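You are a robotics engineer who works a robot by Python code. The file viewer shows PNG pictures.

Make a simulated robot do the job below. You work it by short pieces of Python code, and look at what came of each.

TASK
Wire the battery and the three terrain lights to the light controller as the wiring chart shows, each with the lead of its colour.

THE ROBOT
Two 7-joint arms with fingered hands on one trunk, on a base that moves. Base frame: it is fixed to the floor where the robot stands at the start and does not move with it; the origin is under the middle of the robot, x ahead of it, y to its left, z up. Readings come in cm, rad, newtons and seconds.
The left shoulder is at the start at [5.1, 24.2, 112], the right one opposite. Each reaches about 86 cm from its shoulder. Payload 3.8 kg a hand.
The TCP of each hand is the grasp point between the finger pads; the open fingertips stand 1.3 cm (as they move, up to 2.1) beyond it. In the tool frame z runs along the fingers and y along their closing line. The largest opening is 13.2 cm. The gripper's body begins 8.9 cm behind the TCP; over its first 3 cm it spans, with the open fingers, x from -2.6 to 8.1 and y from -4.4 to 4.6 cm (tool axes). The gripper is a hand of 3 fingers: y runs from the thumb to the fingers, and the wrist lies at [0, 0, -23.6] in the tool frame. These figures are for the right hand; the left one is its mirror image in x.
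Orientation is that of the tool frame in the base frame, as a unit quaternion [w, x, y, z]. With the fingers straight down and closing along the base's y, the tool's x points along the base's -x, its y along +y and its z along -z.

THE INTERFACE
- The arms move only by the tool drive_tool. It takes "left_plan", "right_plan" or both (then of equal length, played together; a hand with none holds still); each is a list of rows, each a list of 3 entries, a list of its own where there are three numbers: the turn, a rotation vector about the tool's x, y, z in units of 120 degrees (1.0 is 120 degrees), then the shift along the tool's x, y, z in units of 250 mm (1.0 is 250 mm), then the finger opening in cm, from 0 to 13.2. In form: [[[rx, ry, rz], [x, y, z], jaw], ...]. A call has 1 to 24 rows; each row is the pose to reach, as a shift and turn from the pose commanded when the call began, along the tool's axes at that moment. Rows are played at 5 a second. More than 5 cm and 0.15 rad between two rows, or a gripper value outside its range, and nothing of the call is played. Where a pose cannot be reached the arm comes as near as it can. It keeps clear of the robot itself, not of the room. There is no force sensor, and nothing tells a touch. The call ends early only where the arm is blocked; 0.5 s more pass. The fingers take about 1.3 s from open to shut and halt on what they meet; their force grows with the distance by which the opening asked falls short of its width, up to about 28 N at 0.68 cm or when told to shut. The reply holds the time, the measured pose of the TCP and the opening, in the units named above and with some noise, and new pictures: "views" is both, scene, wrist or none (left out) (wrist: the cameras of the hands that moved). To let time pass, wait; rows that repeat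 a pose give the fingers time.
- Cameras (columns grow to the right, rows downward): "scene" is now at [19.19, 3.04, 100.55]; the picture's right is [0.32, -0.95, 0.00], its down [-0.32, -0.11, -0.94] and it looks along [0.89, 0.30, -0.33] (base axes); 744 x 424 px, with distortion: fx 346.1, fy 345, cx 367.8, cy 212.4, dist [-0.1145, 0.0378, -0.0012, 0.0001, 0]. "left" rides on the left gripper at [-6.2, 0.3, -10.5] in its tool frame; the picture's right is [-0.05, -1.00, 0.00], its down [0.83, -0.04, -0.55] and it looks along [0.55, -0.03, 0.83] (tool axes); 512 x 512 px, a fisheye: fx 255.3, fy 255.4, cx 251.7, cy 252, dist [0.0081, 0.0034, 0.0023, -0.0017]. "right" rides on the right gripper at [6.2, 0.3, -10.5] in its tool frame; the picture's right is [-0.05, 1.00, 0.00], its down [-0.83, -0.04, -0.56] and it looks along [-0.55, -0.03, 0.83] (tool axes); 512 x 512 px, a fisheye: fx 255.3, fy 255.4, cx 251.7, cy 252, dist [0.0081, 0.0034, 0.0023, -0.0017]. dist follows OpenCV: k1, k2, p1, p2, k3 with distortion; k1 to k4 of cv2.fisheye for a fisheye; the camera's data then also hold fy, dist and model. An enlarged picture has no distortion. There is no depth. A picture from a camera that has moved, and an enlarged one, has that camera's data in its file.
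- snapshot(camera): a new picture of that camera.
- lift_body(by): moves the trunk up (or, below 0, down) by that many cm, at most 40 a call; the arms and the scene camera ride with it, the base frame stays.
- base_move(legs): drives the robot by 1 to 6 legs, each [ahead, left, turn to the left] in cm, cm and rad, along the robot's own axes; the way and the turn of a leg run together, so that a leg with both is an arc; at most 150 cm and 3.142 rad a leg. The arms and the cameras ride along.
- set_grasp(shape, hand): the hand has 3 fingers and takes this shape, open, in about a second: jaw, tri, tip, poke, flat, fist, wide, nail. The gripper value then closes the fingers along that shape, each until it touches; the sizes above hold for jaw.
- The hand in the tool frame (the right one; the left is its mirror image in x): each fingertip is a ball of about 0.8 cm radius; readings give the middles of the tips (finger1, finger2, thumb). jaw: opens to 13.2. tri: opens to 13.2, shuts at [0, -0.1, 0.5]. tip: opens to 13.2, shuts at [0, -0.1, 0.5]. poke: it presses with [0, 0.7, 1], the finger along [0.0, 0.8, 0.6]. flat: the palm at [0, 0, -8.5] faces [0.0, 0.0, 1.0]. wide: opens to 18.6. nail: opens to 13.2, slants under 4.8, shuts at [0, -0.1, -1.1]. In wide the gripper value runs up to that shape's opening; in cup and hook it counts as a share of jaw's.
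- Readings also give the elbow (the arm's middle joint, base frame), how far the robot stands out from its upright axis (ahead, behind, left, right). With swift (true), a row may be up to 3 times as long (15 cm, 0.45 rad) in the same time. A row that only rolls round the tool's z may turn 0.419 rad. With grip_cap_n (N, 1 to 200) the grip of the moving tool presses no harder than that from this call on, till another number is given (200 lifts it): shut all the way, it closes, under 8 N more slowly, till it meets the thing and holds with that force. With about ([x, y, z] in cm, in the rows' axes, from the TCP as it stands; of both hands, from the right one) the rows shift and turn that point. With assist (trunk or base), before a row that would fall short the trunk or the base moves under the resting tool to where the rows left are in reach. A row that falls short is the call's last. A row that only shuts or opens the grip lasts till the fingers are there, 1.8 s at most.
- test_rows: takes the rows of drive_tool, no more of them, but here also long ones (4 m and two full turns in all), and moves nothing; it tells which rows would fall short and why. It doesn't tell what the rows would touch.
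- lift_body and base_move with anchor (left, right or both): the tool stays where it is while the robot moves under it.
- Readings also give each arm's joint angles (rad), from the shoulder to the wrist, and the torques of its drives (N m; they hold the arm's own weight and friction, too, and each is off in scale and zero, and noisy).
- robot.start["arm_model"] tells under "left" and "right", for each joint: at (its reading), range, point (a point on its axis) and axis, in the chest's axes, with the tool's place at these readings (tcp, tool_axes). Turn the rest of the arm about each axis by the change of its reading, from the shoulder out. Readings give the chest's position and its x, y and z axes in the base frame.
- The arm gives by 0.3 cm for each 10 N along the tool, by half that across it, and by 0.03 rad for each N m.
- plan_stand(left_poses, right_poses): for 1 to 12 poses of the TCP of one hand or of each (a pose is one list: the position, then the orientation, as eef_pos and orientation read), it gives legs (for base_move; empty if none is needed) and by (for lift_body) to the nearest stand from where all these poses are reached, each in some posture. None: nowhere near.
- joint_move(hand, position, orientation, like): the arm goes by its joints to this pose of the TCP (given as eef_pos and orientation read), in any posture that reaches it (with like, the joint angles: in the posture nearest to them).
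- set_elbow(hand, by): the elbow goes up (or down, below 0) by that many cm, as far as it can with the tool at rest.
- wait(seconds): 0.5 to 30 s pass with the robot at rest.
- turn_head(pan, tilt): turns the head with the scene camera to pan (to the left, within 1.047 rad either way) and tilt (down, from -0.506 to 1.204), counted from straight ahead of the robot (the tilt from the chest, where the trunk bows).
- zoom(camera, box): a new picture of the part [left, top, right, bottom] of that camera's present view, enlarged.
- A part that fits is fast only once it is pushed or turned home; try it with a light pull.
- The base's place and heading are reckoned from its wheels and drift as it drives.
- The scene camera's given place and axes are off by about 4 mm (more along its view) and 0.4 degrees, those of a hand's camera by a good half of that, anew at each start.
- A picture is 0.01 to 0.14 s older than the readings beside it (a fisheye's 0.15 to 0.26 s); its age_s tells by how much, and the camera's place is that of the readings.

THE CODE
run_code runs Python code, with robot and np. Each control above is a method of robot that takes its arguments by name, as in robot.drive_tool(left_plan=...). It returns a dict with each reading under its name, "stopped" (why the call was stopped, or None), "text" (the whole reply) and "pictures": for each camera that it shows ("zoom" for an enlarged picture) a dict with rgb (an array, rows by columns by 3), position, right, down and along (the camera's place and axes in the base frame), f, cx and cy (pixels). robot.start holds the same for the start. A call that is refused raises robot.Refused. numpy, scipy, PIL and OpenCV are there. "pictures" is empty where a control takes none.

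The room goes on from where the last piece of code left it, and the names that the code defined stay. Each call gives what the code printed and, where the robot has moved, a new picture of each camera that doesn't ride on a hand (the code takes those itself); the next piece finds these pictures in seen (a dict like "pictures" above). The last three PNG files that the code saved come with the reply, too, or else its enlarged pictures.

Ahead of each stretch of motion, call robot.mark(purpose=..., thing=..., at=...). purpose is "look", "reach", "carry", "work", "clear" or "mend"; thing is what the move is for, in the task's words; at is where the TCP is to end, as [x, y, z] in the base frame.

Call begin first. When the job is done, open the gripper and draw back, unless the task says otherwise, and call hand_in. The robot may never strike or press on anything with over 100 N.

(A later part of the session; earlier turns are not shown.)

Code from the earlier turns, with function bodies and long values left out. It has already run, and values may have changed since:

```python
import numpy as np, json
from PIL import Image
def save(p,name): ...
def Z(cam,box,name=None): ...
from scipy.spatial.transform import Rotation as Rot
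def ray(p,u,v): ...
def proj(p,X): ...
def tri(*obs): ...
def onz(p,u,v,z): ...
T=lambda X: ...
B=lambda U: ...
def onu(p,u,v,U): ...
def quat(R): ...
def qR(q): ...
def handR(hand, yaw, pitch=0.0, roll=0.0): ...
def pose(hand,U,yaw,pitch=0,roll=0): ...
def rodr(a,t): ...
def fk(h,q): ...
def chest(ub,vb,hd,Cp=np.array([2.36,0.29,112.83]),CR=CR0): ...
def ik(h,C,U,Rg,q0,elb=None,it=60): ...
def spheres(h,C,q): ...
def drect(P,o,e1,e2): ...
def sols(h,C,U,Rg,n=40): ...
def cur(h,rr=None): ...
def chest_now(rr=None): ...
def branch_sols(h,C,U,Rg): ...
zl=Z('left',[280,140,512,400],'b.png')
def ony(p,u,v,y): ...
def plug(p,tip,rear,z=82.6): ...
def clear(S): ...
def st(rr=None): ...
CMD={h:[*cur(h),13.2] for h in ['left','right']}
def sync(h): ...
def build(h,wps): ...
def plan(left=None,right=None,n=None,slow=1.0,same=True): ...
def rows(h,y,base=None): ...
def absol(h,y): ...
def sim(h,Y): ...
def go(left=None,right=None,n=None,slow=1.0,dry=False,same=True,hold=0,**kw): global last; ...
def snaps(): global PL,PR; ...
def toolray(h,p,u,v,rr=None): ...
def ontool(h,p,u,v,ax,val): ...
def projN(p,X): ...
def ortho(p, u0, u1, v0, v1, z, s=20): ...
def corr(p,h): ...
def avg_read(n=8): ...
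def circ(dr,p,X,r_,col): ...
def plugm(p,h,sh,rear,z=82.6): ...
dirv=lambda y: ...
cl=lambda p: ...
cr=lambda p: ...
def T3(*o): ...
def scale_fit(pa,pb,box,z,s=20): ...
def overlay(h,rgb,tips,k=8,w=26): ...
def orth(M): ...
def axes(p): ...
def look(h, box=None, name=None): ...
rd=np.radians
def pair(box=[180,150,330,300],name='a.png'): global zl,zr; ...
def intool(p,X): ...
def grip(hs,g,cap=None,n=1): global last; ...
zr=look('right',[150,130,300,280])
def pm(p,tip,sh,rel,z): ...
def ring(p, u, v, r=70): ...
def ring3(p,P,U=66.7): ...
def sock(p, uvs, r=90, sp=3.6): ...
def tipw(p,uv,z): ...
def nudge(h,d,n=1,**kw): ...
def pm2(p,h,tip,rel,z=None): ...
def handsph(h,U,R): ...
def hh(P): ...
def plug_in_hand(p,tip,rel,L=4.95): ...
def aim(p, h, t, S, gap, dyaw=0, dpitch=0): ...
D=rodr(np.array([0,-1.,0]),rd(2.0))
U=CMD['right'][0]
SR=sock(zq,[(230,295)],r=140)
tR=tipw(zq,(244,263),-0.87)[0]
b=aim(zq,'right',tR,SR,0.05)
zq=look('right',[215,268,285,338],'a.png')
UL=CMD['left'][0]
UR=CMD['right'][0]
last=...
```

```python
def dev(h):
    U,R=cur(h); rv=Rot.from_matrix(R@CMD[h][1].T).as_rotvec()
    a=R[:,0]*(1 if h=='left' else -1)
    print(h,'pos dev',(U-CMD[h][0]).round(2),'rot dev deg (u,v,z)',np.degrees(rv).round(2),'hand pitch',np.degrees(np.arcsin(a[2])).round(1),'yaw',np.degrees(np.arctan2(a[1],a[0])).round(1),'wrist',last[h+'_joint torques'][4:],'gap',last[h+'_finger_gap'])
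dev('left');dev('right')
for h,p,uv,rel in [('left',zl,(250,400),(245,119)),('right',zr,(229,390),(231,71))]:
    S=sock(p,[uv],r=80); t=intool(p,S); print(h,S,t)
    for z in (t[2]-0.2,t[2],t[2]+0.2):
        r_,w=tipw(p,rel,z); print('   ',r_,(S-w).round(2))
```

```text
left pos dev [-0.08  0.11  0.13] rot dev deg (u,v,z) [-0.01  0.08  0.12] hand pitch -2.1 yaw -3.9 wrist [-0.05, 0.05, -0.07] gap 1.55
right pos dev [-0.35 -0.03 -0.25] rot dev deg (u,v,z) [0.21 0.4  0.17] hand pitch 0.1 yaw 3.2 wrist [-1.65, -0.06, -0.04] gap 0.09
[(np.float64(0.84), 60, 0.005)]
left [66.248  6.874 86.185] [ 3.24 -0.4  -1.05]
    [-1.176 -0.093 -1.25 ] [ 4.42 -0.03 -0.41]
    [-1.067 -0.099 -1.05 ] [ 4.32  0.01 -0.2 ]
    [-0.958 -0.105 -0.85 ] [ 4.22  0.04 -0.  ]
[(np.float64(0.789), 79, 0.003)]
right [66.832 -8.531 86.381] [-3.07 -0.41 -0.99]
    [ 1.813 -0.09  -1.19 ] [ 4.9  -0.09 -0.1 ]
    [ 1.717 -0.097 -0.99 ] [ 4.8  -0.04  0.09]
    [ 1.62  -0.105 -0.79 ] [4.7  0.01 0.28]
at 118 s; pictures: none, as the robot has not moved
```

```python
go([(CMD['left'][0]+[0.15,0.05,0],None,1.7)],[(CMD['right'][0]+[0.1,0,0.17],)],n=1); dev('right')
grip(['left'],0,12); dev('left')
go([(CMD['left'][0]+[1.7,0,0],)],[(CMD['right'][0]+[0.3,0,0.03],)],n=6); dev('left'); dev('right')
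pair([190,200,320,330],'b.png')
```

```text
right pos dev [-0.32 -0.12 -0.22] rot dev deg (u,v,z) [0.21 0.41 0.28] hand pitch 0.1 yaw 3.3 wrist [-1.61, -0.22, -0.02] gap 0.09
left pos dev [-0.04  0.1   0.04] rot dev deg (u,v,z) [-0.01  0.08  0.12] hand pitch -2.1 yaw -3.9 wrist [-0.04, -0.02, -0.05] gap 0.52
left pos dev [-0.78  0.09  0.21] rot dev deg (u,v,z) [0.07 0.67 0.29] hand pitch -2.7 yaw -3.7 wrist [-2.92, 2.34, -0.07] gap 0.31
right pos dev [-0.41  0.   -0.07] rot dev deg (u,v,z) [0.08 0.19 0.3 ] hand pitch 0.3 yaw 3.3 wrist [-0.95, -0.26, 0.0] gap 0.09
at 121 s; pictures: scene, b.png
```

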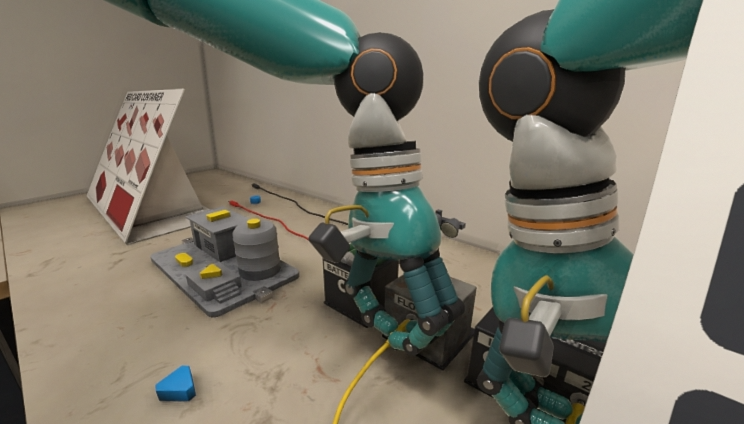

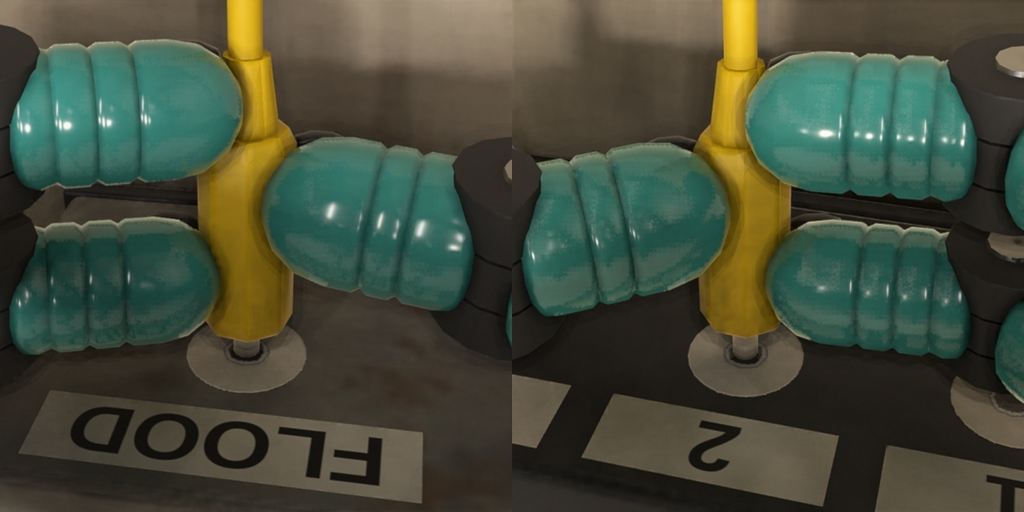

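```python
robot.mark(purpose='mend',thing='yellow lead into the flood light',at=list(B([64,6.5,85])))
nudge('left',[-1.0,0,0],n=2); dev('left')
grip(['left'],1.7,16)
U=CMD['left'][0]; R=CMD['left'][1]
D=rodr(np.array([0,0,1.]),rd(2.5))@rodr(np.array([0,-1.,0]),rd(2))
go(left=[(U+[-0.75,0.05,0]+0.3*R[:,2],D@R,1.7)],n=3); dev('left')
zl=look('left',[190,200,320,330],'a.png')
```

```text
left pos dev [0.08 0.15 0.19] rot dev deg (u,v,z) [-0.    0.09  0.23] hand pitch -2.1 yaw -3.8 wrist [-0.18, 0.17, -0.11] gap 0.28
left pos dev [-0.04  0.12  0.17] rot dev deg (u,v,z) [-0.23  0.34  0.07] hand pitch -0.3 yaw -1.4 wrist [-0.03, 0.17, -0.06] gap 1.59
at 124 s; pictures: scene, a.png
```

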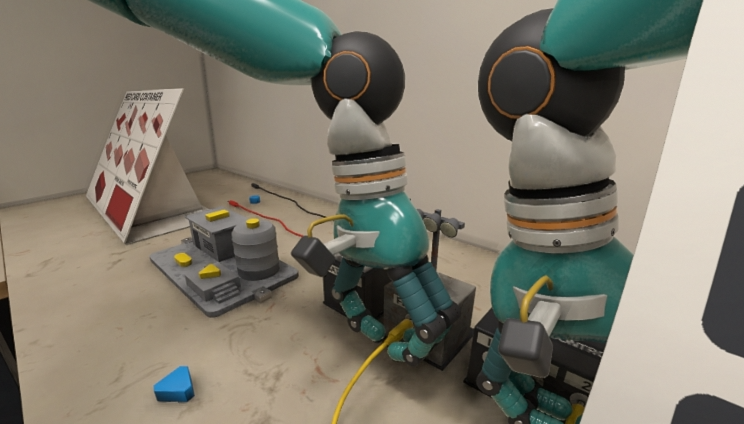

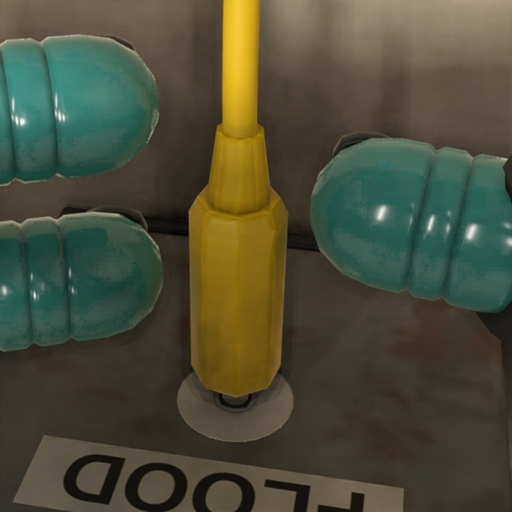

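```python
S=sock(zl,[(235,400)],r=80); t=intool(zl,S); print(S,t)
for z in (t[2]-0.15,t[2],t[2]+0.15):
    r_,w=tipw(zl,(240,130),z); print('   ',r_,(S-w).round(2))
print('blue good ref',sock(dict(zl),[(235,400)],r=80) is None)
```

```text
[(np.float64(0.831), 57, 0.005)]
[66.335  6.853 86.025] [ 3.29 -0.19 -1.05]
    [-1.008 -0.045 -1.2  ] [ 4.3   0.01 -0.19]
    [-0.923 -0.049 -1.05 ] [ 4.22  0.03 -0.04]
    [-0.839 -0.053 -0.9  ] [4.14 0.05 0.11]
[(np.float64(0.831), 57, 0.005)]
blue good ref False
at 124 s; pictures: none, as the robot has not moved
```

```python
U=CMD['left'][0]; R=CMD['left'][1]
go(left=[(U+[0.22,0,0]+0.17*R[:,2],None,1.7)],n=1)
grip(['left'],0,16); dev('left'); zl=look('left',[190,200,320,330],'b.png')
robot.mark(purpose='work',thing='yellow lead into the flood light',at=list(B([64,6.5,85])))
nudge('left',[1.3,0,0],n=5); dev('left')
zl=look('left',[190,200,320,330],'a.png')
```

```text
left pos dev [-0.15  0.23  0.07] rot dev deg (u,v,z) [-0.22  0.46  0.06] hand pitch -0.5 yaw -1.4 wrist [-0.15, 0.21, -0.06] gap 0.72
left pos dev [-0.6   0.11  0.05] rot dev deg (u,v,z) [-0.09  0.55 -0.06] hand pitch -0.6 yaw -1.6 wrist [-1.72, 1.63, -0.22] gap 0.54
at 127 s; pictures: scene, b.png, a.png
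```

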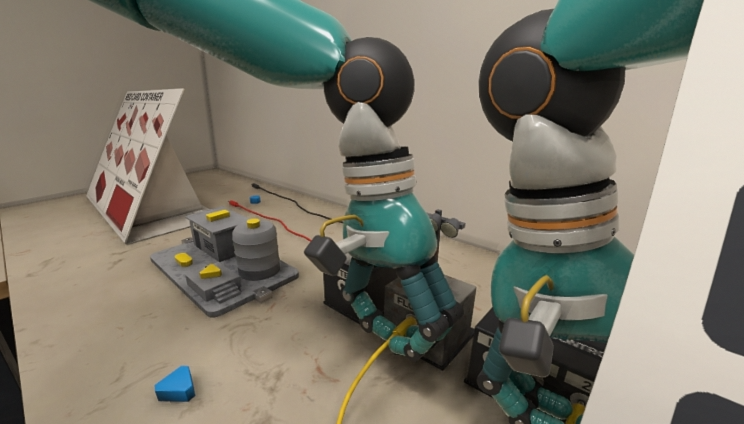

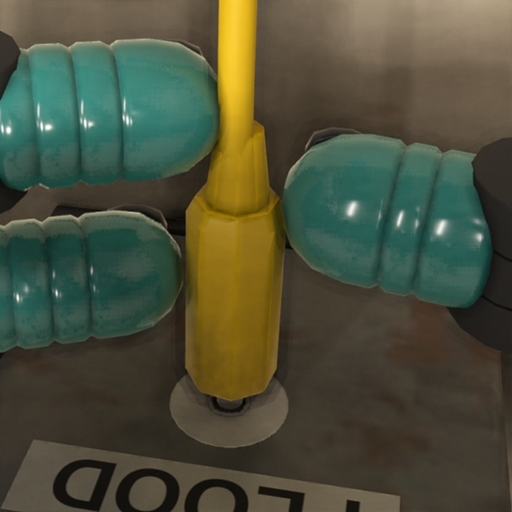

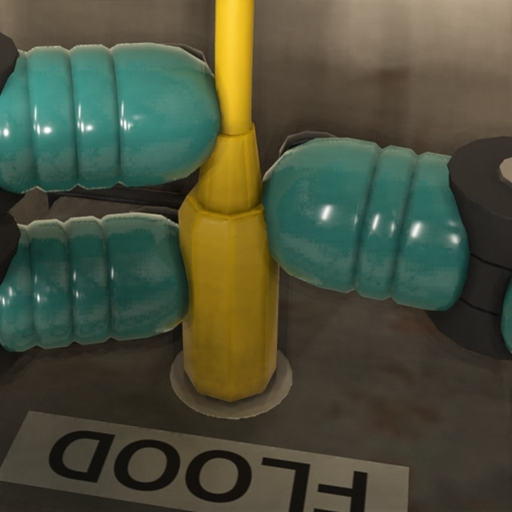

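```python
nudge('left',[-1.0,0,0],n=3); dev('left')
zl=look('left',[190,200,320,330],'a.png')
```

```text
left pos dev [ 0.08 -0.    0.06] rot dev deg (u,v,z) [-0.15 -0.12  0.11] hand pitch 0.1 yaw -1.4 wrist [1.01, -0.22, -0.15] gap 0.52
at 128 s; pictures: scene, a.png
```

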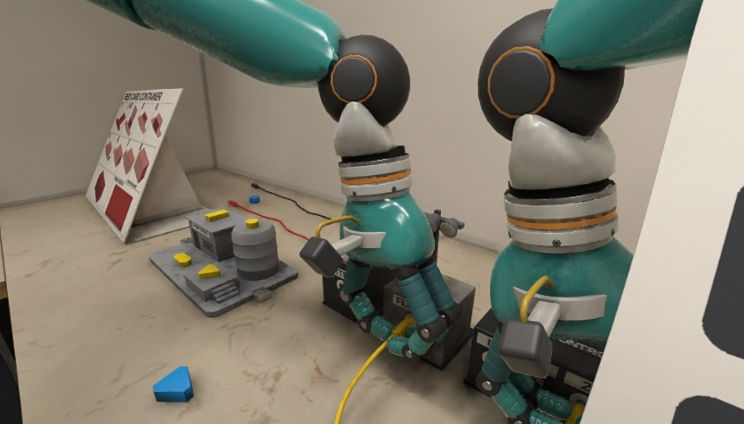

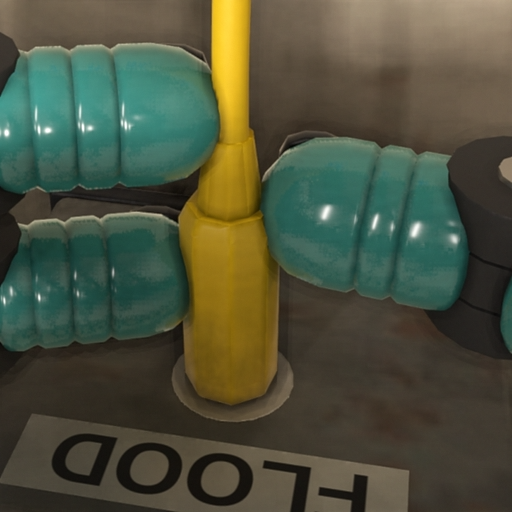

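```python
robot.mark(purpose='clear',thing='yellow lead',at=list(B([62.5,7.5,89])))
U=CMD['left'][0]; R=CMD['left'][1]
go(left=[(U+[0.25,0,0],None,2.1)],n=2); print(last['left_finger_gap'])
robot.mark(purpose='reach',thing='red lead',at=list(B([78.5,22.6,81.6])))
Lw=[(U+[-0.3,0,0]-3.2*R[:,2],None,2.2),([61.8,13,93.5],handR('left',rd(15),0,rd(-5))),([67,22,95.5],handR('left',rd(55))),([76,23,92],handR('left',rd(85))),([78.5,22.6,86],handR('left',rd(89)))]
P=go(Lw,dry=True)
for U_,R_,g in P['left']:
    S=handsph('left',U_,R_); print(round(float((drect(S[:,:3],[68.3,3.4,95],[0,0,2],[0,5.8,0])-S[:,3]).min()),1),end=' ')
```

```text
1.91
rows 16
sim left err 0.0001 {'chart': 17.1, 'card': 29.4, 'mast': 1.5, 'wall': 13.5} q [ 1.5   1.13 -1.67  1.26  1.8  -1.17  0.37] elb [ 52.  30. 121.]
every row is in reach
left fingertips at the last pose, as now bent (base frame): [[76.0, 34.0, 87.2], [75.7, 36.4, 87.2], [72.0, 34.7, 87.3]]
1.7 2.9 3.0 3.1 2.9 3.9 4.9 6.2 7.7 9.1 9.9 9.6 9.8 10.2 10.0 10.2
at 129 s; pictures: scene
```

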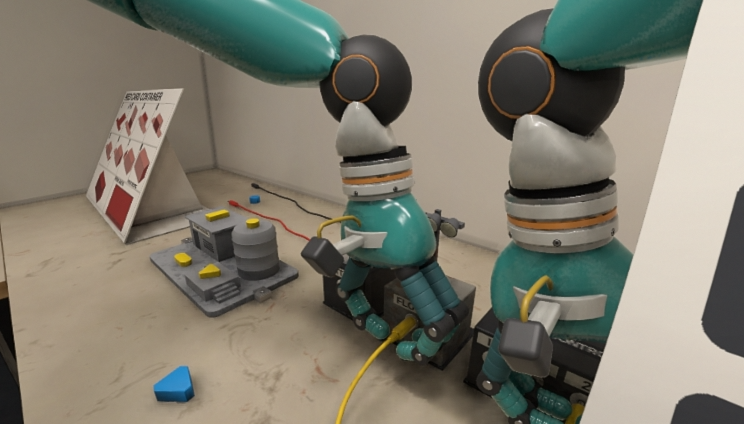

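```python
go(Lw)
robot.mark(purpose='work',thing='yellow lead into socket 2',at=list(B([64,-8.6,84.9])))
nudge('right',[-0.35,0,0],n=1); grip(['right'],1.6,16); dev('right')
U=CMD['right'][0]; R=CMD['right'][1]
D=rodr(np.array([0,0,1.]),rd(-2))@rodr(np.array([1.,0,0]),rd(-4))
c=U+R@np.array([0,-0.3,-0.85]); R2=D@R; U2=c-R2@np.array([0,-0.25,-1.3])+[-0.6,0,0]
print((U2-U).round(2))
go(right=[(U2,R2,1.6)],n=3); dev('right'); st()
zr=look('right',[150,190,320,340],'a.png'); zl=look('left',[170,150,330,310],'b.png')
```

```text
right pos dev [ 0.15 -0.09 -0.04] rot dev deg (u,v,z) [0.31 0.16 0.2 ] hand pitch 0.4 yaw 3.2 wrist [0.0, -0.26, 0.02] gap 1.47
[-0.59 -0.25 -0.42]
right pos dev [ 0.11 -0.1   0.03] rot dev deg (u,v,z) [ 0.05 -0.04  0.14] hand pitch 0.3 yaw 1.2 wrist [-0.05, -0.33, 0.03] gap 1.46
t 135.1 stopped None chest [ 23.4 -14.7 118.1]
left [78.57 22.65 86.01] yaw 89.0 z [-0.003 -0.003 -1.   ] gap 2.06 q [ 1.51  1.13 -1.68  1.26  1.81 -1.16  0.37] elb [ 52.  30. 121.] {'chart': 27.1, 'card': 29.3, 'mast': 9.5, 'wall': 13.4}
    tips [[-1.16, 1.82, -1.15], [1.25, 1.88, -1.03], [0.09, -2.03, -1.23]]
right [63.32 -8.89 85.13] yaw 1.2 z [ 0.012 -0.31  -0.951] gap 1.46 q [ 2.01  0.07 -1.99  1.32  2.   -1.21 -0.14] elb [ 57. -25. 125.] {'chart': 2.6, 'card': 57.5, 'mast': 5.3, 'wall': 28.7}
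    tips [[1.13, 1.62, -1.0], [-1.21, 1.59, -1.03], [-0.03, -1.66, -1.12]]
at 135 s; pictures: scene, a.png, b.png
```

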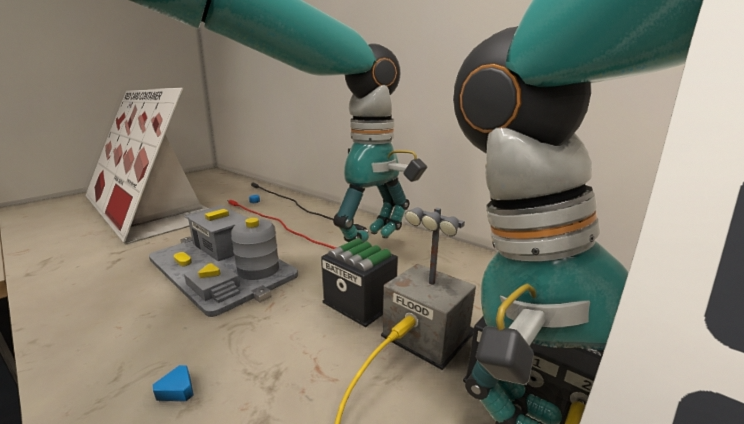

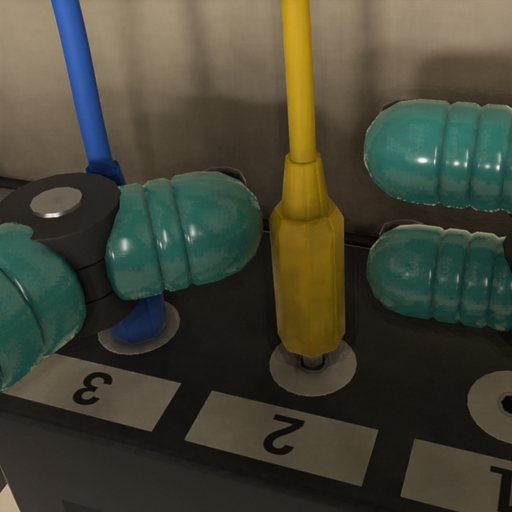

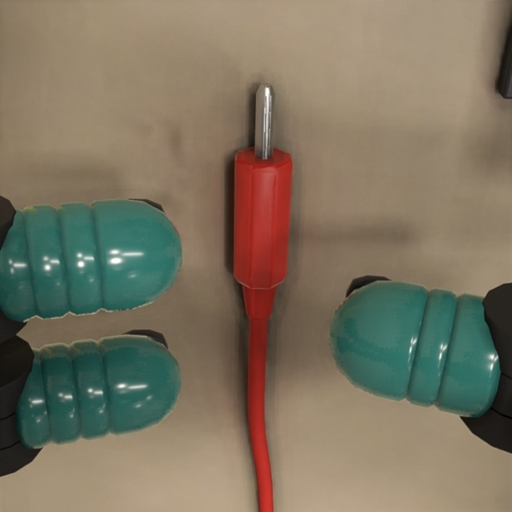

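```python
S=sock(zr,[(313,365)],r=62); t=intool(zr,S); print(S,t)
for z in (t[2]-0.15,t[2],t[2]+0.15):
    r_,w=tipw(zr,(302,157),z); print('   ',r_,(S-w).round(2))
a,c=[T(onz(zl,*uv,82.62)) for uv in ((265,82),(258,319))]; print(a,c,np.linalg.norm(a-c))
```

```text
[(np.float64(0.833), 60, 0.005)]
[66.306 -8.495 86.376] [-3.11 -0.17 -1.27]
    [ 1.268 -0.11  -1.42 ] [ 4.38 -0.01 -0.1 ]
    [ 1.185 -0.116 -1.27 ] [4.29 0.04 0.04]
    [ 1.102 -0.122 -1.12 ] [4.21 0.09 0.18]
[78.39 20.17 82.62] [78.35 25.33 82.62] 5.160155036430588
at 135 s; pictures: none, as the robot has not moved
```

```python
grip(['right'],0,16); dev('right')
nudge('right',[1.55,0.03,0],n=6); dev('right')
zr=look('right',[190,200,320,330],'a.png')
```

```text
right pos dev [ 0.1  -0.06  0.03] rot dev deg (u,v,z) [ 0.05 -0.02  0.25] hand pitch 0.3 yaw 1.3 wrist [-0.04, -0.39, 0.05] gap 0.65
right pos dev [-0.69 -0.1  -0.12] rot dev deg (u,v,z) [-0.06  0.25  0.45] hand pitch 0.0 yaw 1.5 wrist [-2.4, 0.15, 0.0] gap 0.48
at 137 s; pictures: scene, a.png
```

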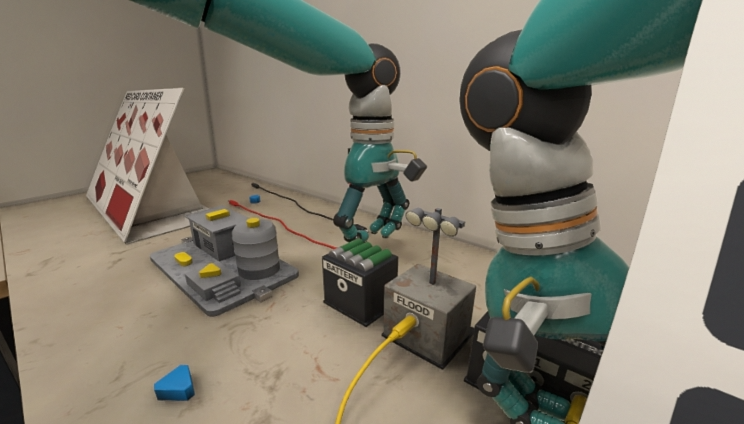

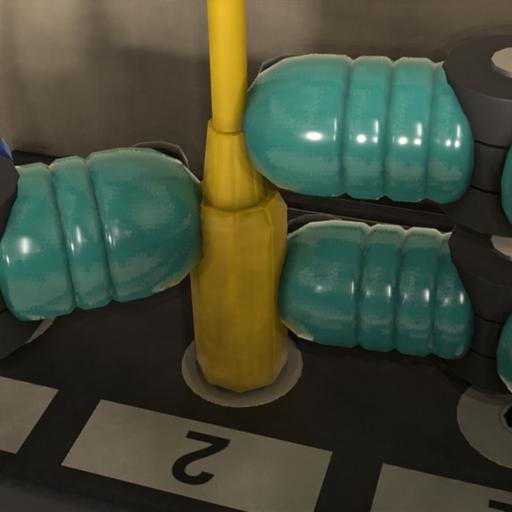

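```python
go([([78.47,22.85,81.62],handR('left',rd(90.3)),2.2)],[(CMD['right'][0]+[-1.15,0,0],)],n=5); dev('right'); dev('left')
zr=look('right',[190,200,320,330]); zl=look('left',[170,150,330,310]); Image.fromarray(np.hstack([zl['rgb'],zr['rgb']])).save('a.png')
```

```text
right pos dev [ 0.22 -0.14  0.  ] rot dev deg (u,v,z) [ 0.05 -0.13  0.27] hand pitch 0.4 yaw 1.3 wrist [1.15, -0.88, 0.03] gap 0.46
left pos dev [0.23 0.1  0.23] rot dev deg (u,v,z) [-0.24  0.1  -0.28] hand pitch -0.2 yaw 90.0 wrist [-0.09, 0.11, -0.1] gap 2.06
at 139 s; pictures: scene, a.png
```

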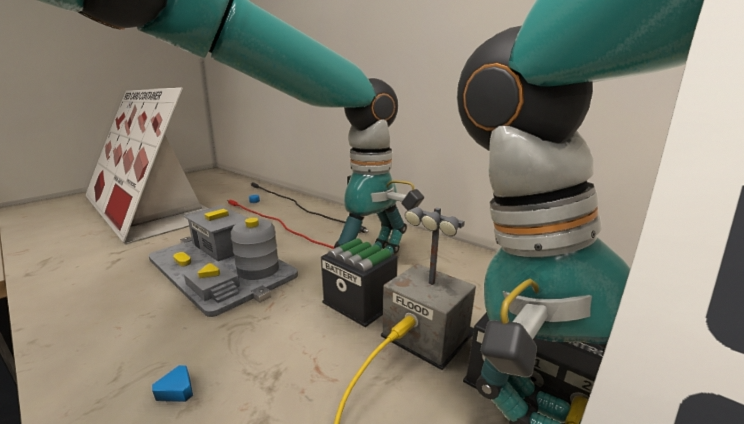

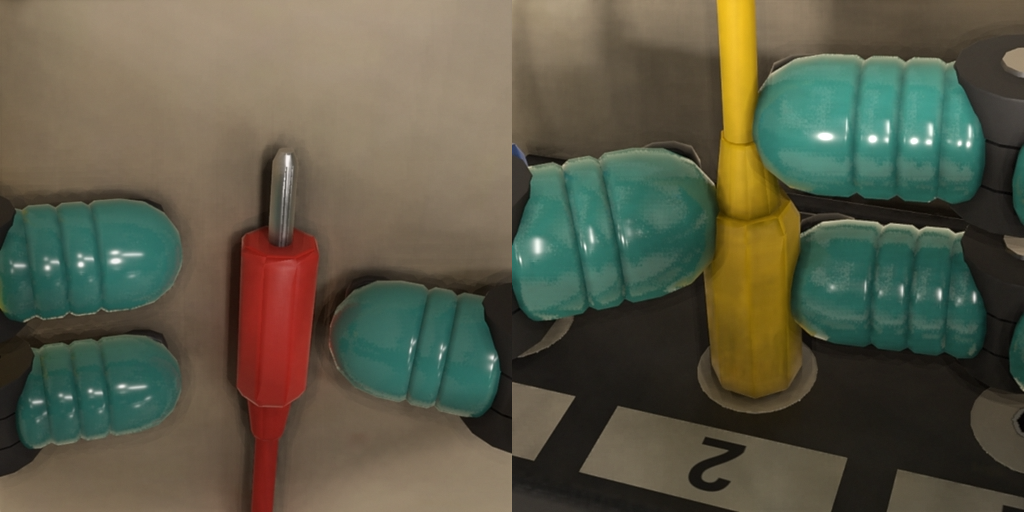

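```python
robot.mark(purpose='clear',thing='yellow lead',at=list(B([75,-34,103])))
U=CMD['right'][0]; R=CMD['right'][1]
go(right=[(U+[0.3,0,0],None,1.9)],n=2); print(last['right_finger_gap'])
Rw=[(U+[0.1,0,0]-3.2*R[:,2],None,2.2),([64.8,-8,95],handR('right',rd(-15),0,rd(-8))),([68,-15,102.5],handR('right',rd(-45))),([75,-33,103],handR('right',rd(-85)))]
P=go(right=Rw,dry=True)
Lw=[([78.6,22.85,84.8],),([79.5,17,87],),([80,2,87],),([80,-12.5,84.8],handR('left',rd(90),rd(-4))),([80,-15.5,81.85],handR('left',rd(90),rd(-5)))]
P=go(Lw,dry=True,slow=1.8)
C=chest_now()
for U_ in ([80,-17.2,81.8],[80,-19,81.8]): print([a[:3] for a in branch_sols('right',C,U_,handR('right',rd(-90),0,rd(3)))[:2]])
```

```text
1.77
rows 15
sim right err 0.0 {'chart': 3.9, 'card': 56.4, 'mast': 4.9, 'wall': 17.0} q [ 2.22  0.93 -2.13  1.56  2.22 -1.15  0.64] elb [ 53. -50. 137.]
every row is in reach
right fingertips at the last pose, as now bent (base frame): [[80.9, -19.0, 104.0], [81.5, -21.4, 104.0], [77.6, -21.1, 104.1]]
rows 18
sim left err 0.0001 {'chart': 9.7, 'card': 29.2, 'mast': 6.5, 'wall': 12.0} q [ 1.6   0.31 -1.63  0.87  1.78 -1.16  0.84] elb [ 60.   6. 115.]
every row is in reach
left fingertips at the last pose, as now bent (base frame): [[83.6, -3.2, 83.1], [83.2, -0.8, 82.9], [79.6, -2.6, 83.1]]
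[(4.7, array([ 1.8 ,  0.31, -2.08,  1.  ,  2.11, -0.95,  0.86]), array([ 60., -34., 121.])), (4.0, array([ 1.76,  0.33, -2.  ,  1.  ,  2.02, -0.98,  0.89]), array([ 60., -35., 120.]))]
[(5.2, array([ 1.8 ,  0.36, -2.09,  1.05,  2.1 , -0.93,  0.86]), array([ 60., -36., 121.])), (4.5, array([ 1.77,  0.38, -2.01,  1.05,  2.01, -0.97,  0.88]), array([ 60., -37., 120.]))]
at 140 s; pictures: scene
```

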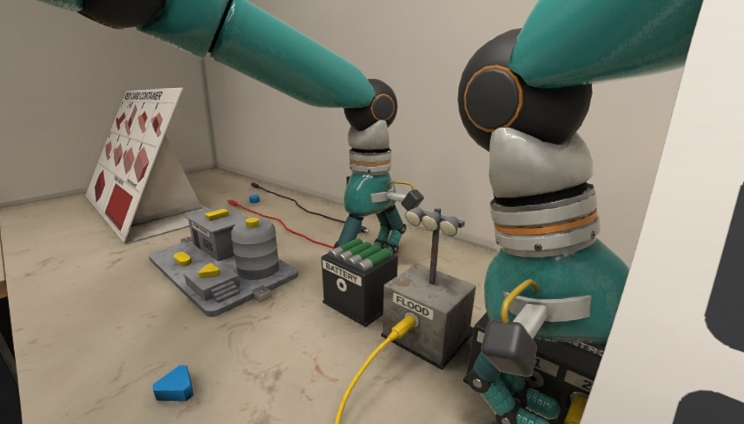

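```python
CMD['left'][2]=0
go([(CMD['left'][0],None,0)],Rw,grip_cap_n=5); print(last['left_finger_gap'])
robot.mark(purpose='carry',thing='red lead',at=list(B([80,-16.5,81.85])))
go([([78.6,22.85,84.6],)],n=4); print(last['left_finger_gap'])
if last['left_finger_gap']>0.4:
    Lw=[([79.5,17,86.8],),([80,2,87],),([80,-13.5,84.6],handR('left',rd(90),rd(-4))),([80,-16.5,81.9],handR('left',rd(90),rd(-5)))]
    go(Lw,slow=1.8)
st(); snaps(); zl=look('left',[170,150,330,310],'a.png')
```

```text
0.78
0.78
t 148.7 stopped None chest [ 23.3 -14.6 118.2]
left [ 80.26 -16.54  81.96] yaw 90.2 z [-0.    -0.092 -0.996] gap 0.62 q [ 1.6   0.26 -1.63  0.81  1.8  -1.16  0.83] elb [ 59.   5. 115.] {'chart': 8.8, 'card': 50.9, 'mast': 6.3, 'wall': 11.8}
    tips [[-1.26, 1.02, -1.09], [1.16, 1.09, -1.09], [0.03, -1.36, -1.02]]
right [ 75.08 -32.94 102.94] yaw -84.7 z [-0.006  0.    -1.   ] gap 2.11 q [ 2.22  0.92 -2.15  1.55  2.24 -1.15  0.62] elb [ 53. -49. 137.] {'chart': 16.5, 'card': 84.7, 'mast': 13.6, 'wall': 16.8}
    tips [[1.16, 1.96, -1.08], [-1.21, 1.96, -1.13], [0.01, -2.07, -1.21]]
at 149 s; pictures: scene, both.png, a.png
```

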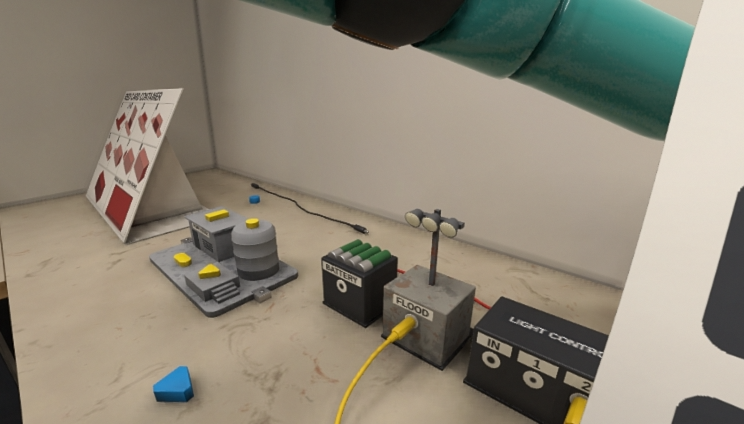

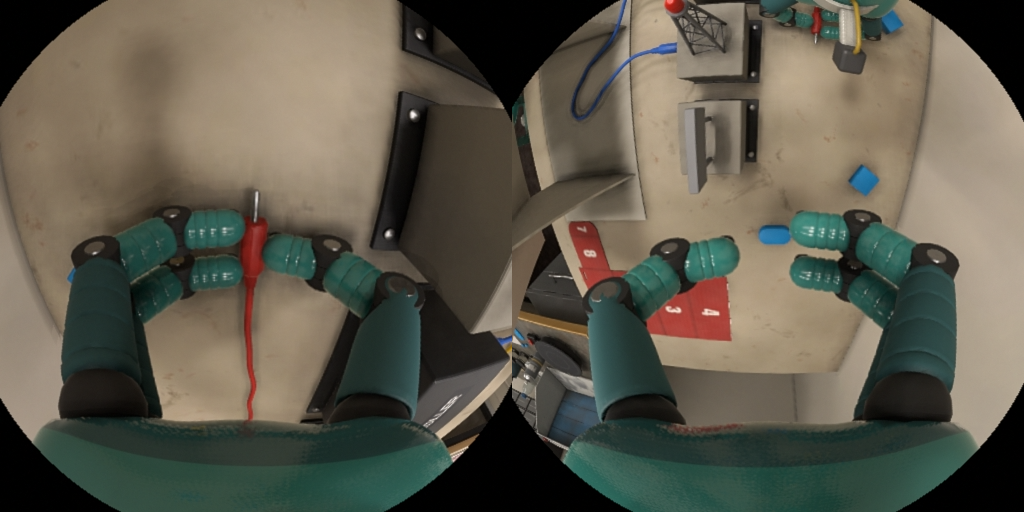

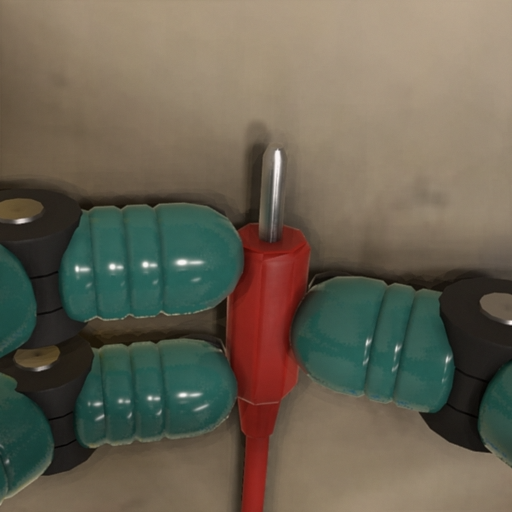

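```python
robot.mark(purpose='reach',thing='red lead',at=list(B([79,23,81.6])))
go(left=[([80,-16.5,81.85],None,2.1)],n=2,grip_cap_n=200); print(last['left_finger_gap'])
Lw=[([80,-16,85.5],handR('left',rd(90),rd(-3)),2.2),([80,-2,89],handR('left',rd(90))),([79.6,14,89],),([79.2,23,87],)]
Rw=[([75.5,-33,103],),([78,-29,101.5],handR('right',rd(-88))),([80,-20,95],handR('right',rd(-90))),([80.2,-15.3,87.5],handR('right',rd(-90),0,rd(2)))]
P=go(Lw,Rw,dry=True,slow=1.1); print(hh(P))
go(Lw,Rw,slow=1.1); st(); snaps(); pair([170,130,330,290])
```

```text
2.08
rows 12
sim left err 0.0002 {'chart': 9.7, 'card': 29.5, 'mast': 6.2, 'wall': 12.0} q [ 1.52  1.12 -1.67  1.22  1.82 -1.19  0.36] elb [ 52.  30. 121.]
sim right err 0.0001 {'chart': 7.9, 'card': 68.2, 'mast': 6.1, 'wall': 12.0} q [ 1.92  0.3  -2.11  0.99  2.26 -1.02  0.81] elb [ 59. -33. 124.]
every row is in reach
left fingertips at the last pose, as now bent (base frame): [[76.7, 34.6, 88.2], [76.2, 36.9, 88.2], [72.6, 35.1, 88.3]]
right fingertips at the last pose, as now bent (base frame): [[83.4, -0.8, 88.6], [83.7, -3.2, 88.6], [79.7, -2.6, 88.5]]
8.3
t 153.1 stopped None chest [ 23.3 -14.7 118.2]
left [79.44 23.27 86.93] yaw 90.1 z [-0.002 -0.001 -1.   ] gap 2.15 q [ 1.51  1.12 -1.67  1.2   1.83 -1.19  0.35] elb [ 52.  30. 121.] {'chart': 27.1, 'card': 29.4, 'mast': 10.5, 'wall': 12.7}
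    tips [[-1.26, 1.94, -1.13], [1.2, 1.87, -1.03], [-0.05, -2.0, -1.25]]
right [ 80.17 -15.47  87.45] yaw -89.9 z [ 0.037 -0.    -0.999] gap 2.11 q [ 1.91  0.31 -2.09  0.99  2.23 -1.02  0.82] elb [ 59. -33. 124.] {'chart': 7.7, 'card': 68.4, 'mast': 6.0, 'wall': 12.2}
    tips [[1.16, 1.96, -1.08], [-1.21, 1.96, -1.13], [0.01, -2.07, -1.21]]
at 153 s; pictures: scene, both.png, a.png
```

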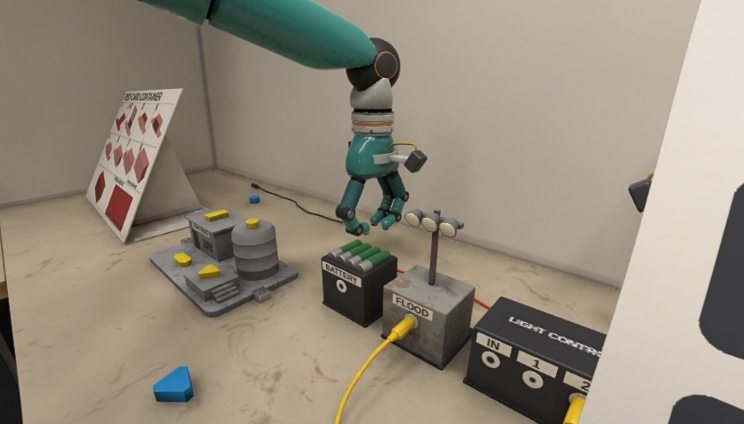

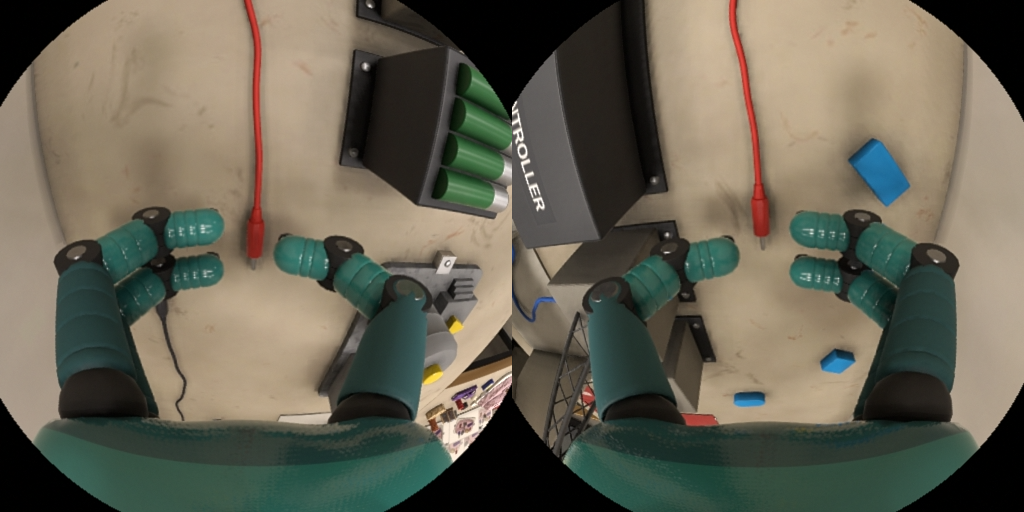

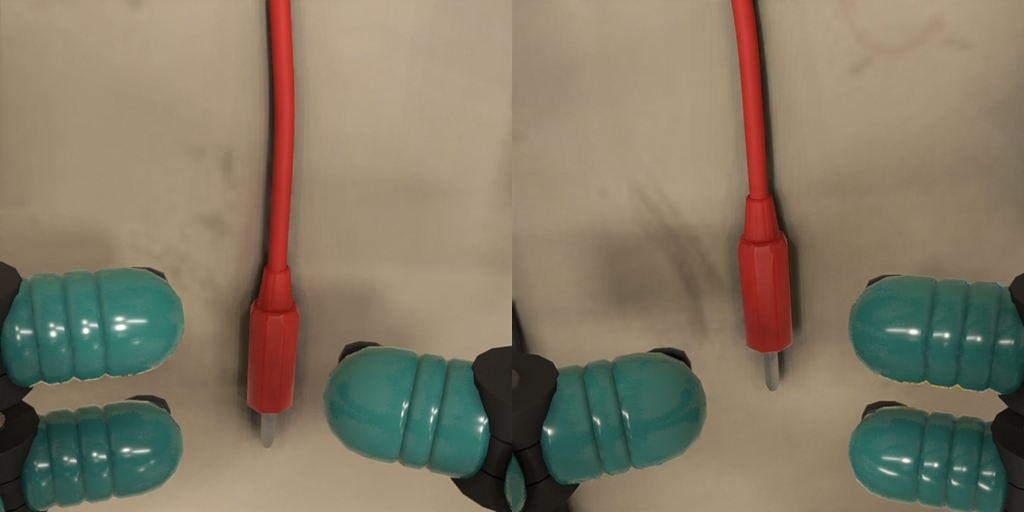

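```python
gL,yL=pm2(zl,'left',(266,448),(277,269)); gR,yR=pm2(zr,'right',(262,391),(247,198))
gL=gL-0.08*dirv(yL); gR=gR-0.05*dirv(yR)
go([([gL[0],gL[1],84],handR('left',yL),2.2),([gL[0],gL[1],81.6],)],[([gR[0]+0.04,gR[1],84.2],handR('right',yR,0,rd(2)),2.2),([gR[0]+0.04,gR[1],81.7],)],n=7); st()
print(last['left_joint torques'],last['right_joint torques']); pair([170,150,330,310],'b.png')
```

```text
left relief [78.71 23.34 82.62] yaw 90.5 len 4.99 grasp [78.8  24.64 82.62]
right relief [ 80.05 -14.05  82.85] yaw -89.1 len 4.93 grasp [ 80.17 -15.35  82.85]
t 155.0 stopped None chest [ 23.2 -14.6 118.2]
left [78.84 24.61 81.69] yaw 90.5 z [-0.002 -0.004 -1.   ] gap 2.17 q [ 1.41  1.08 -1.66  1.13  1.81 -1.11  0.31] elb [ 52.  30. 118.] {'chart': 26.9, 'card': 28.4, 'mast': 11.1, 'wall': 13.2}
    tips [[-1.2, 1.79, -1.15], [1.2, 1.87, -1.03], [0.1, -1.86, -1.2]]
right [ 80.33 -15.46  81.56] yaw -89.2 z [ 0.036  0.002 -0.999] gap 2.11 q [ 1.8   0.23 -2.12  0.88  2.21 -0.98  0.78] elb [ 59. -32. 120.] {'chart': 4.0, 'card': 68.8, 'mast': 6.0, 'wall': 12.2}
    tips [[1.16, 1.96, -1.08], [-1.21, 1.96, -1.13], [0.01, -2.07, -1.21]]
[14.29, 6.52, 4.18, -0.48, -0.04, 0.1, -0.06] [17.91, 5.44, 3.34, -3.28, -0.01, -0.09, -0.02]
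at 155 s; pictures: scene, b.png
```

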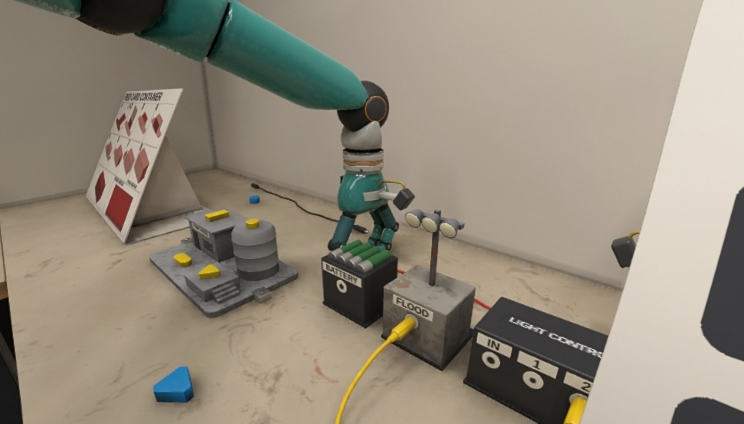

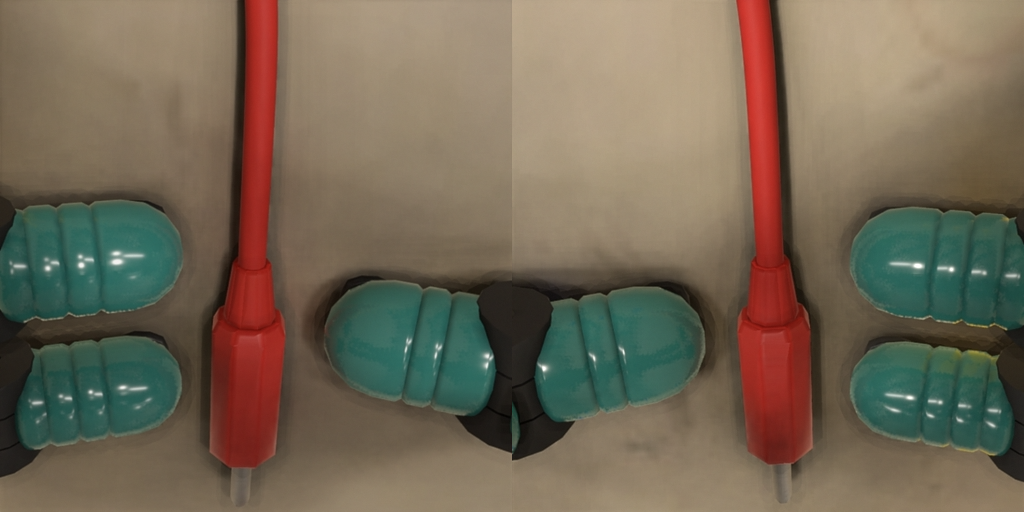

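```python
go([(CMD['left'][0]+[0,0.2,0],)],[(CMD['right'][0]+[0,-0.15,-0.05],)],n=1)
grip(['left','right'],0,5); print(last['left_finger_gap'],last['right_finger_gap'])
robot.mark(purpose='carry',thing='red lead',at=list(B([62,-5.4,85.2])))
go([(CMD['left'][0]+[0,-0.1,4],)],[(CMD['right'][0]+[0,0,4],)],n=5); st(); pair([170,150,330,310],'b.png'); zlH,zrH=zl,zr
```

```text
0.7 0.49
t 158.4 stopped None chest [ 23.3 -14.7 118.1]
left [79.01 24.86 85.74] yaw 90.5 z [-0.003 -0.003 -1.   ] gap 0.61 q [ 1.49  1.13 -1.68  1.18  1.83 -1.17  0.32] elb [ 52.  30. 120.] {'chart': 27.2, 'card': 28.4, 'mast': 11.3, 'wall': 13.0}
    tips [[-1.14, 0.95, -1.12], [1.21, 0.91, -1.03], [0.03, -1.4, -1.18]]
right [ 80.5  -15.55  85.56] yaw -89.2 z [ 0.034  0.    -0.999] gap 0.46 q [ 1.88  0.28 -2.11  0.96  2.24 -1.    0.79] elb [ 59. -33. 123.] {'chart': 6.6, 'card': 68.6, 'mast': 6.1, 'wall': 12.1}
    tips [[1.12, 0.94, -1.03], [-1.2, 0.98, -1.0], [-0.01, -1.33, -1.18]]
at 159 s; pictures: scene, b.png
```

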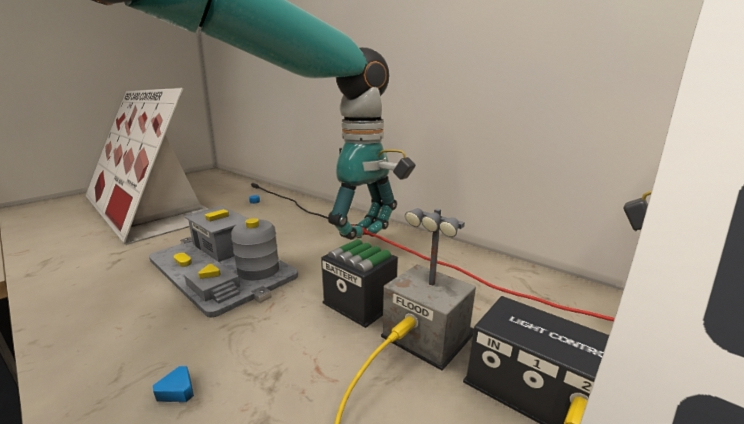

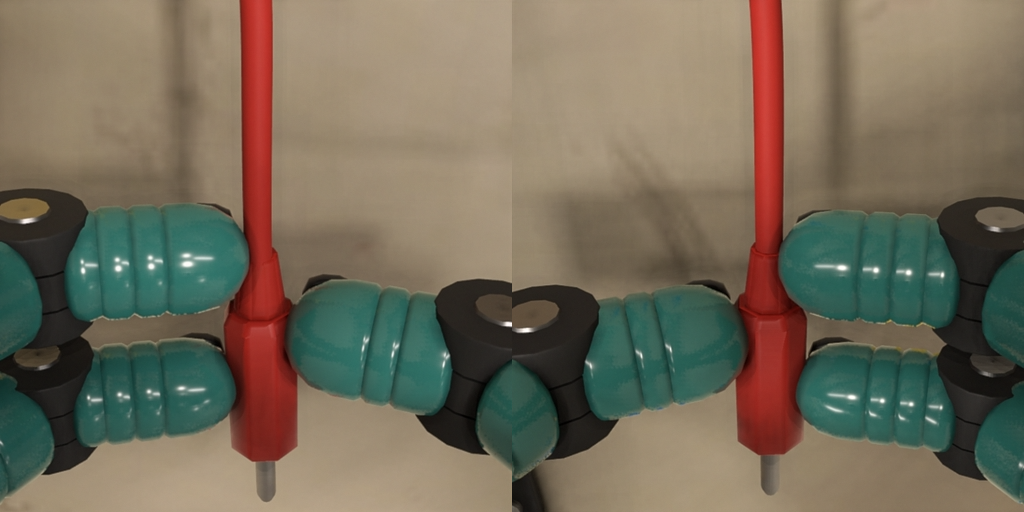

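```python
for p,a,b in [(zlH,(266,502),(261,252)),(zrH,(259,495),(254,248))]: plug_in_hand(p,a,b)
Lw=[([78.5,24.3,98],handR('left',rd(90))),([73,23.5,105],None),([63.5,16.5,105],handR('left',rd(65))),([62,3,97.5],handR('left',rd(35),0,rd(-5))),([61.7,-4,91],handR('left',rd(6),0,rd(-15))),([61.8,-5.5,85.4],handR('left',rd(-3),0,rd(-19)))]
Rw=[([80,-15.2,98],handR('right',rd(-90))),([75,-16,105],None),([65,-21,105],handR('right',rd(-65))),([64.3,-29,97],handR('right',rd(-40))),([62.3,-29.8,90.5],handR('right',rd(-8))),([62.0,-29.8,85.3],handR('right',rd(2)))]
P=go(Lw,Rw,slow=1.5,dry=True); print(hh(P),[round(float(np.linalg.norm(a[0]-b[0])),1) for a,b in zip(P['left'],P['right'])])
```

```text
left tip [ 3.59 -0.39 -1.22] relief [-1.35 -0.05 -1.22] yaw 94.5 pitch -0.1
right tip [-3.53 -0.29 -1.06] relief [ 1.41 -0.1  -1.06] yaw -91.4 pitch -0.1
rows 26
sim left err 0.0001 {'chart': 5.6, 'card': 28.6, 'mast': 4.0, 'wall': 13.2} q [ 1.49  1.04 -1.62  2.06  1.52 -0.87 -0.32] elb [ 54.  28. 119.]
sim right err 0.0001 {'chart': 2.3, 'card': 67.4, 'mast': 3.6, 'wall': 12.0} q [ 1.95  0.88 -2.14  2.05  1.61 -0.8  -0.19] elb [ 56. -51. 130.]
every row is in reach
left fingertips at the last pose, as now bent (base frame): [[60.9, 3.9, 86.8], [63.2, 4.1, 86.8], [61.8, 6.2, 86.2]]
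right fingertips at the last pose, as now bent (base frame): [[64.8, -18.9, 86.2], [67.1, -18.3, 86.2], [66.4, -20.8, 86.4]]
12.4 [40.0, 39.9, 39.8, 39.7, 39.5, 39.5, 39.5, 39.5, 39.4, 38.9, 38.3, 37.7, 36.9, 36.1, 35.0, 33.9, 32.5, 31.2, 29.9, 28.8, 27.9, 27.0, 26.2, 25.4, 24.8, 24.3]
at 159 s; pictures: scene
```

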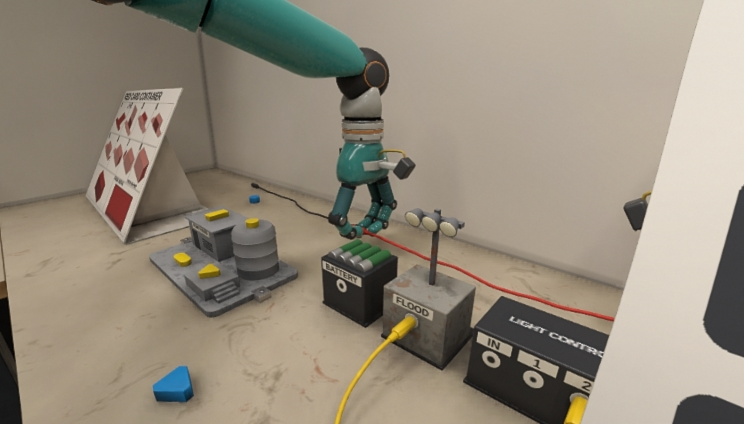

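```python
go(Lw,Rw,slow=1.5); st(); snaps(); pair([170,200,330,360]); print(last['left_joint torques'],last['right_joint torques'])
```

```text
t 164.8 stopped None chest [ 23.4 -14.7 118.2]
left [62.05 -5.47 85.69] yaw -2.7 z [-0.01  -0.326 -0.945] gap 0.6 q [ 1.48  1.04 -1.61  2.06  1.51 -0.87 -0.32] elb [ 53.  29. 119.] {'chart': 8.5, 'card': 31.3, 'mast': 3.9, 'wall': 29.8}
    tips [[-1.14, 0.95, -1.12], [1.21, 0.91, -1.03], [-0.01, -1.32, -1.22]]
right [ 62.22 -29.85  85.15] yaw 1.8 z [-0.004  0.002 -1.   ] gap 0.45 q [ 1.95  0.87 -2.15  2.04  1.62 -0.79 -0.2 ] elb [ 56. -50. 130.] {'chart': 2.6, 'card': 85.3, 'mast': 3.3, 'wall': 29.7}
    tips [[1.2, 0.84, -1.09], [-1.2, 0.98, -1.0], [-0.01, -1.33, -1.18]]
[12.53, 4.29, 5.49, 0.74, -0.04, 0.29, -0.06] [13.91, 3.34, 4.52, -0.42, -0.01, 0.01, 0.06]
at 165 s; pictures: scene, both.png, a.png
```

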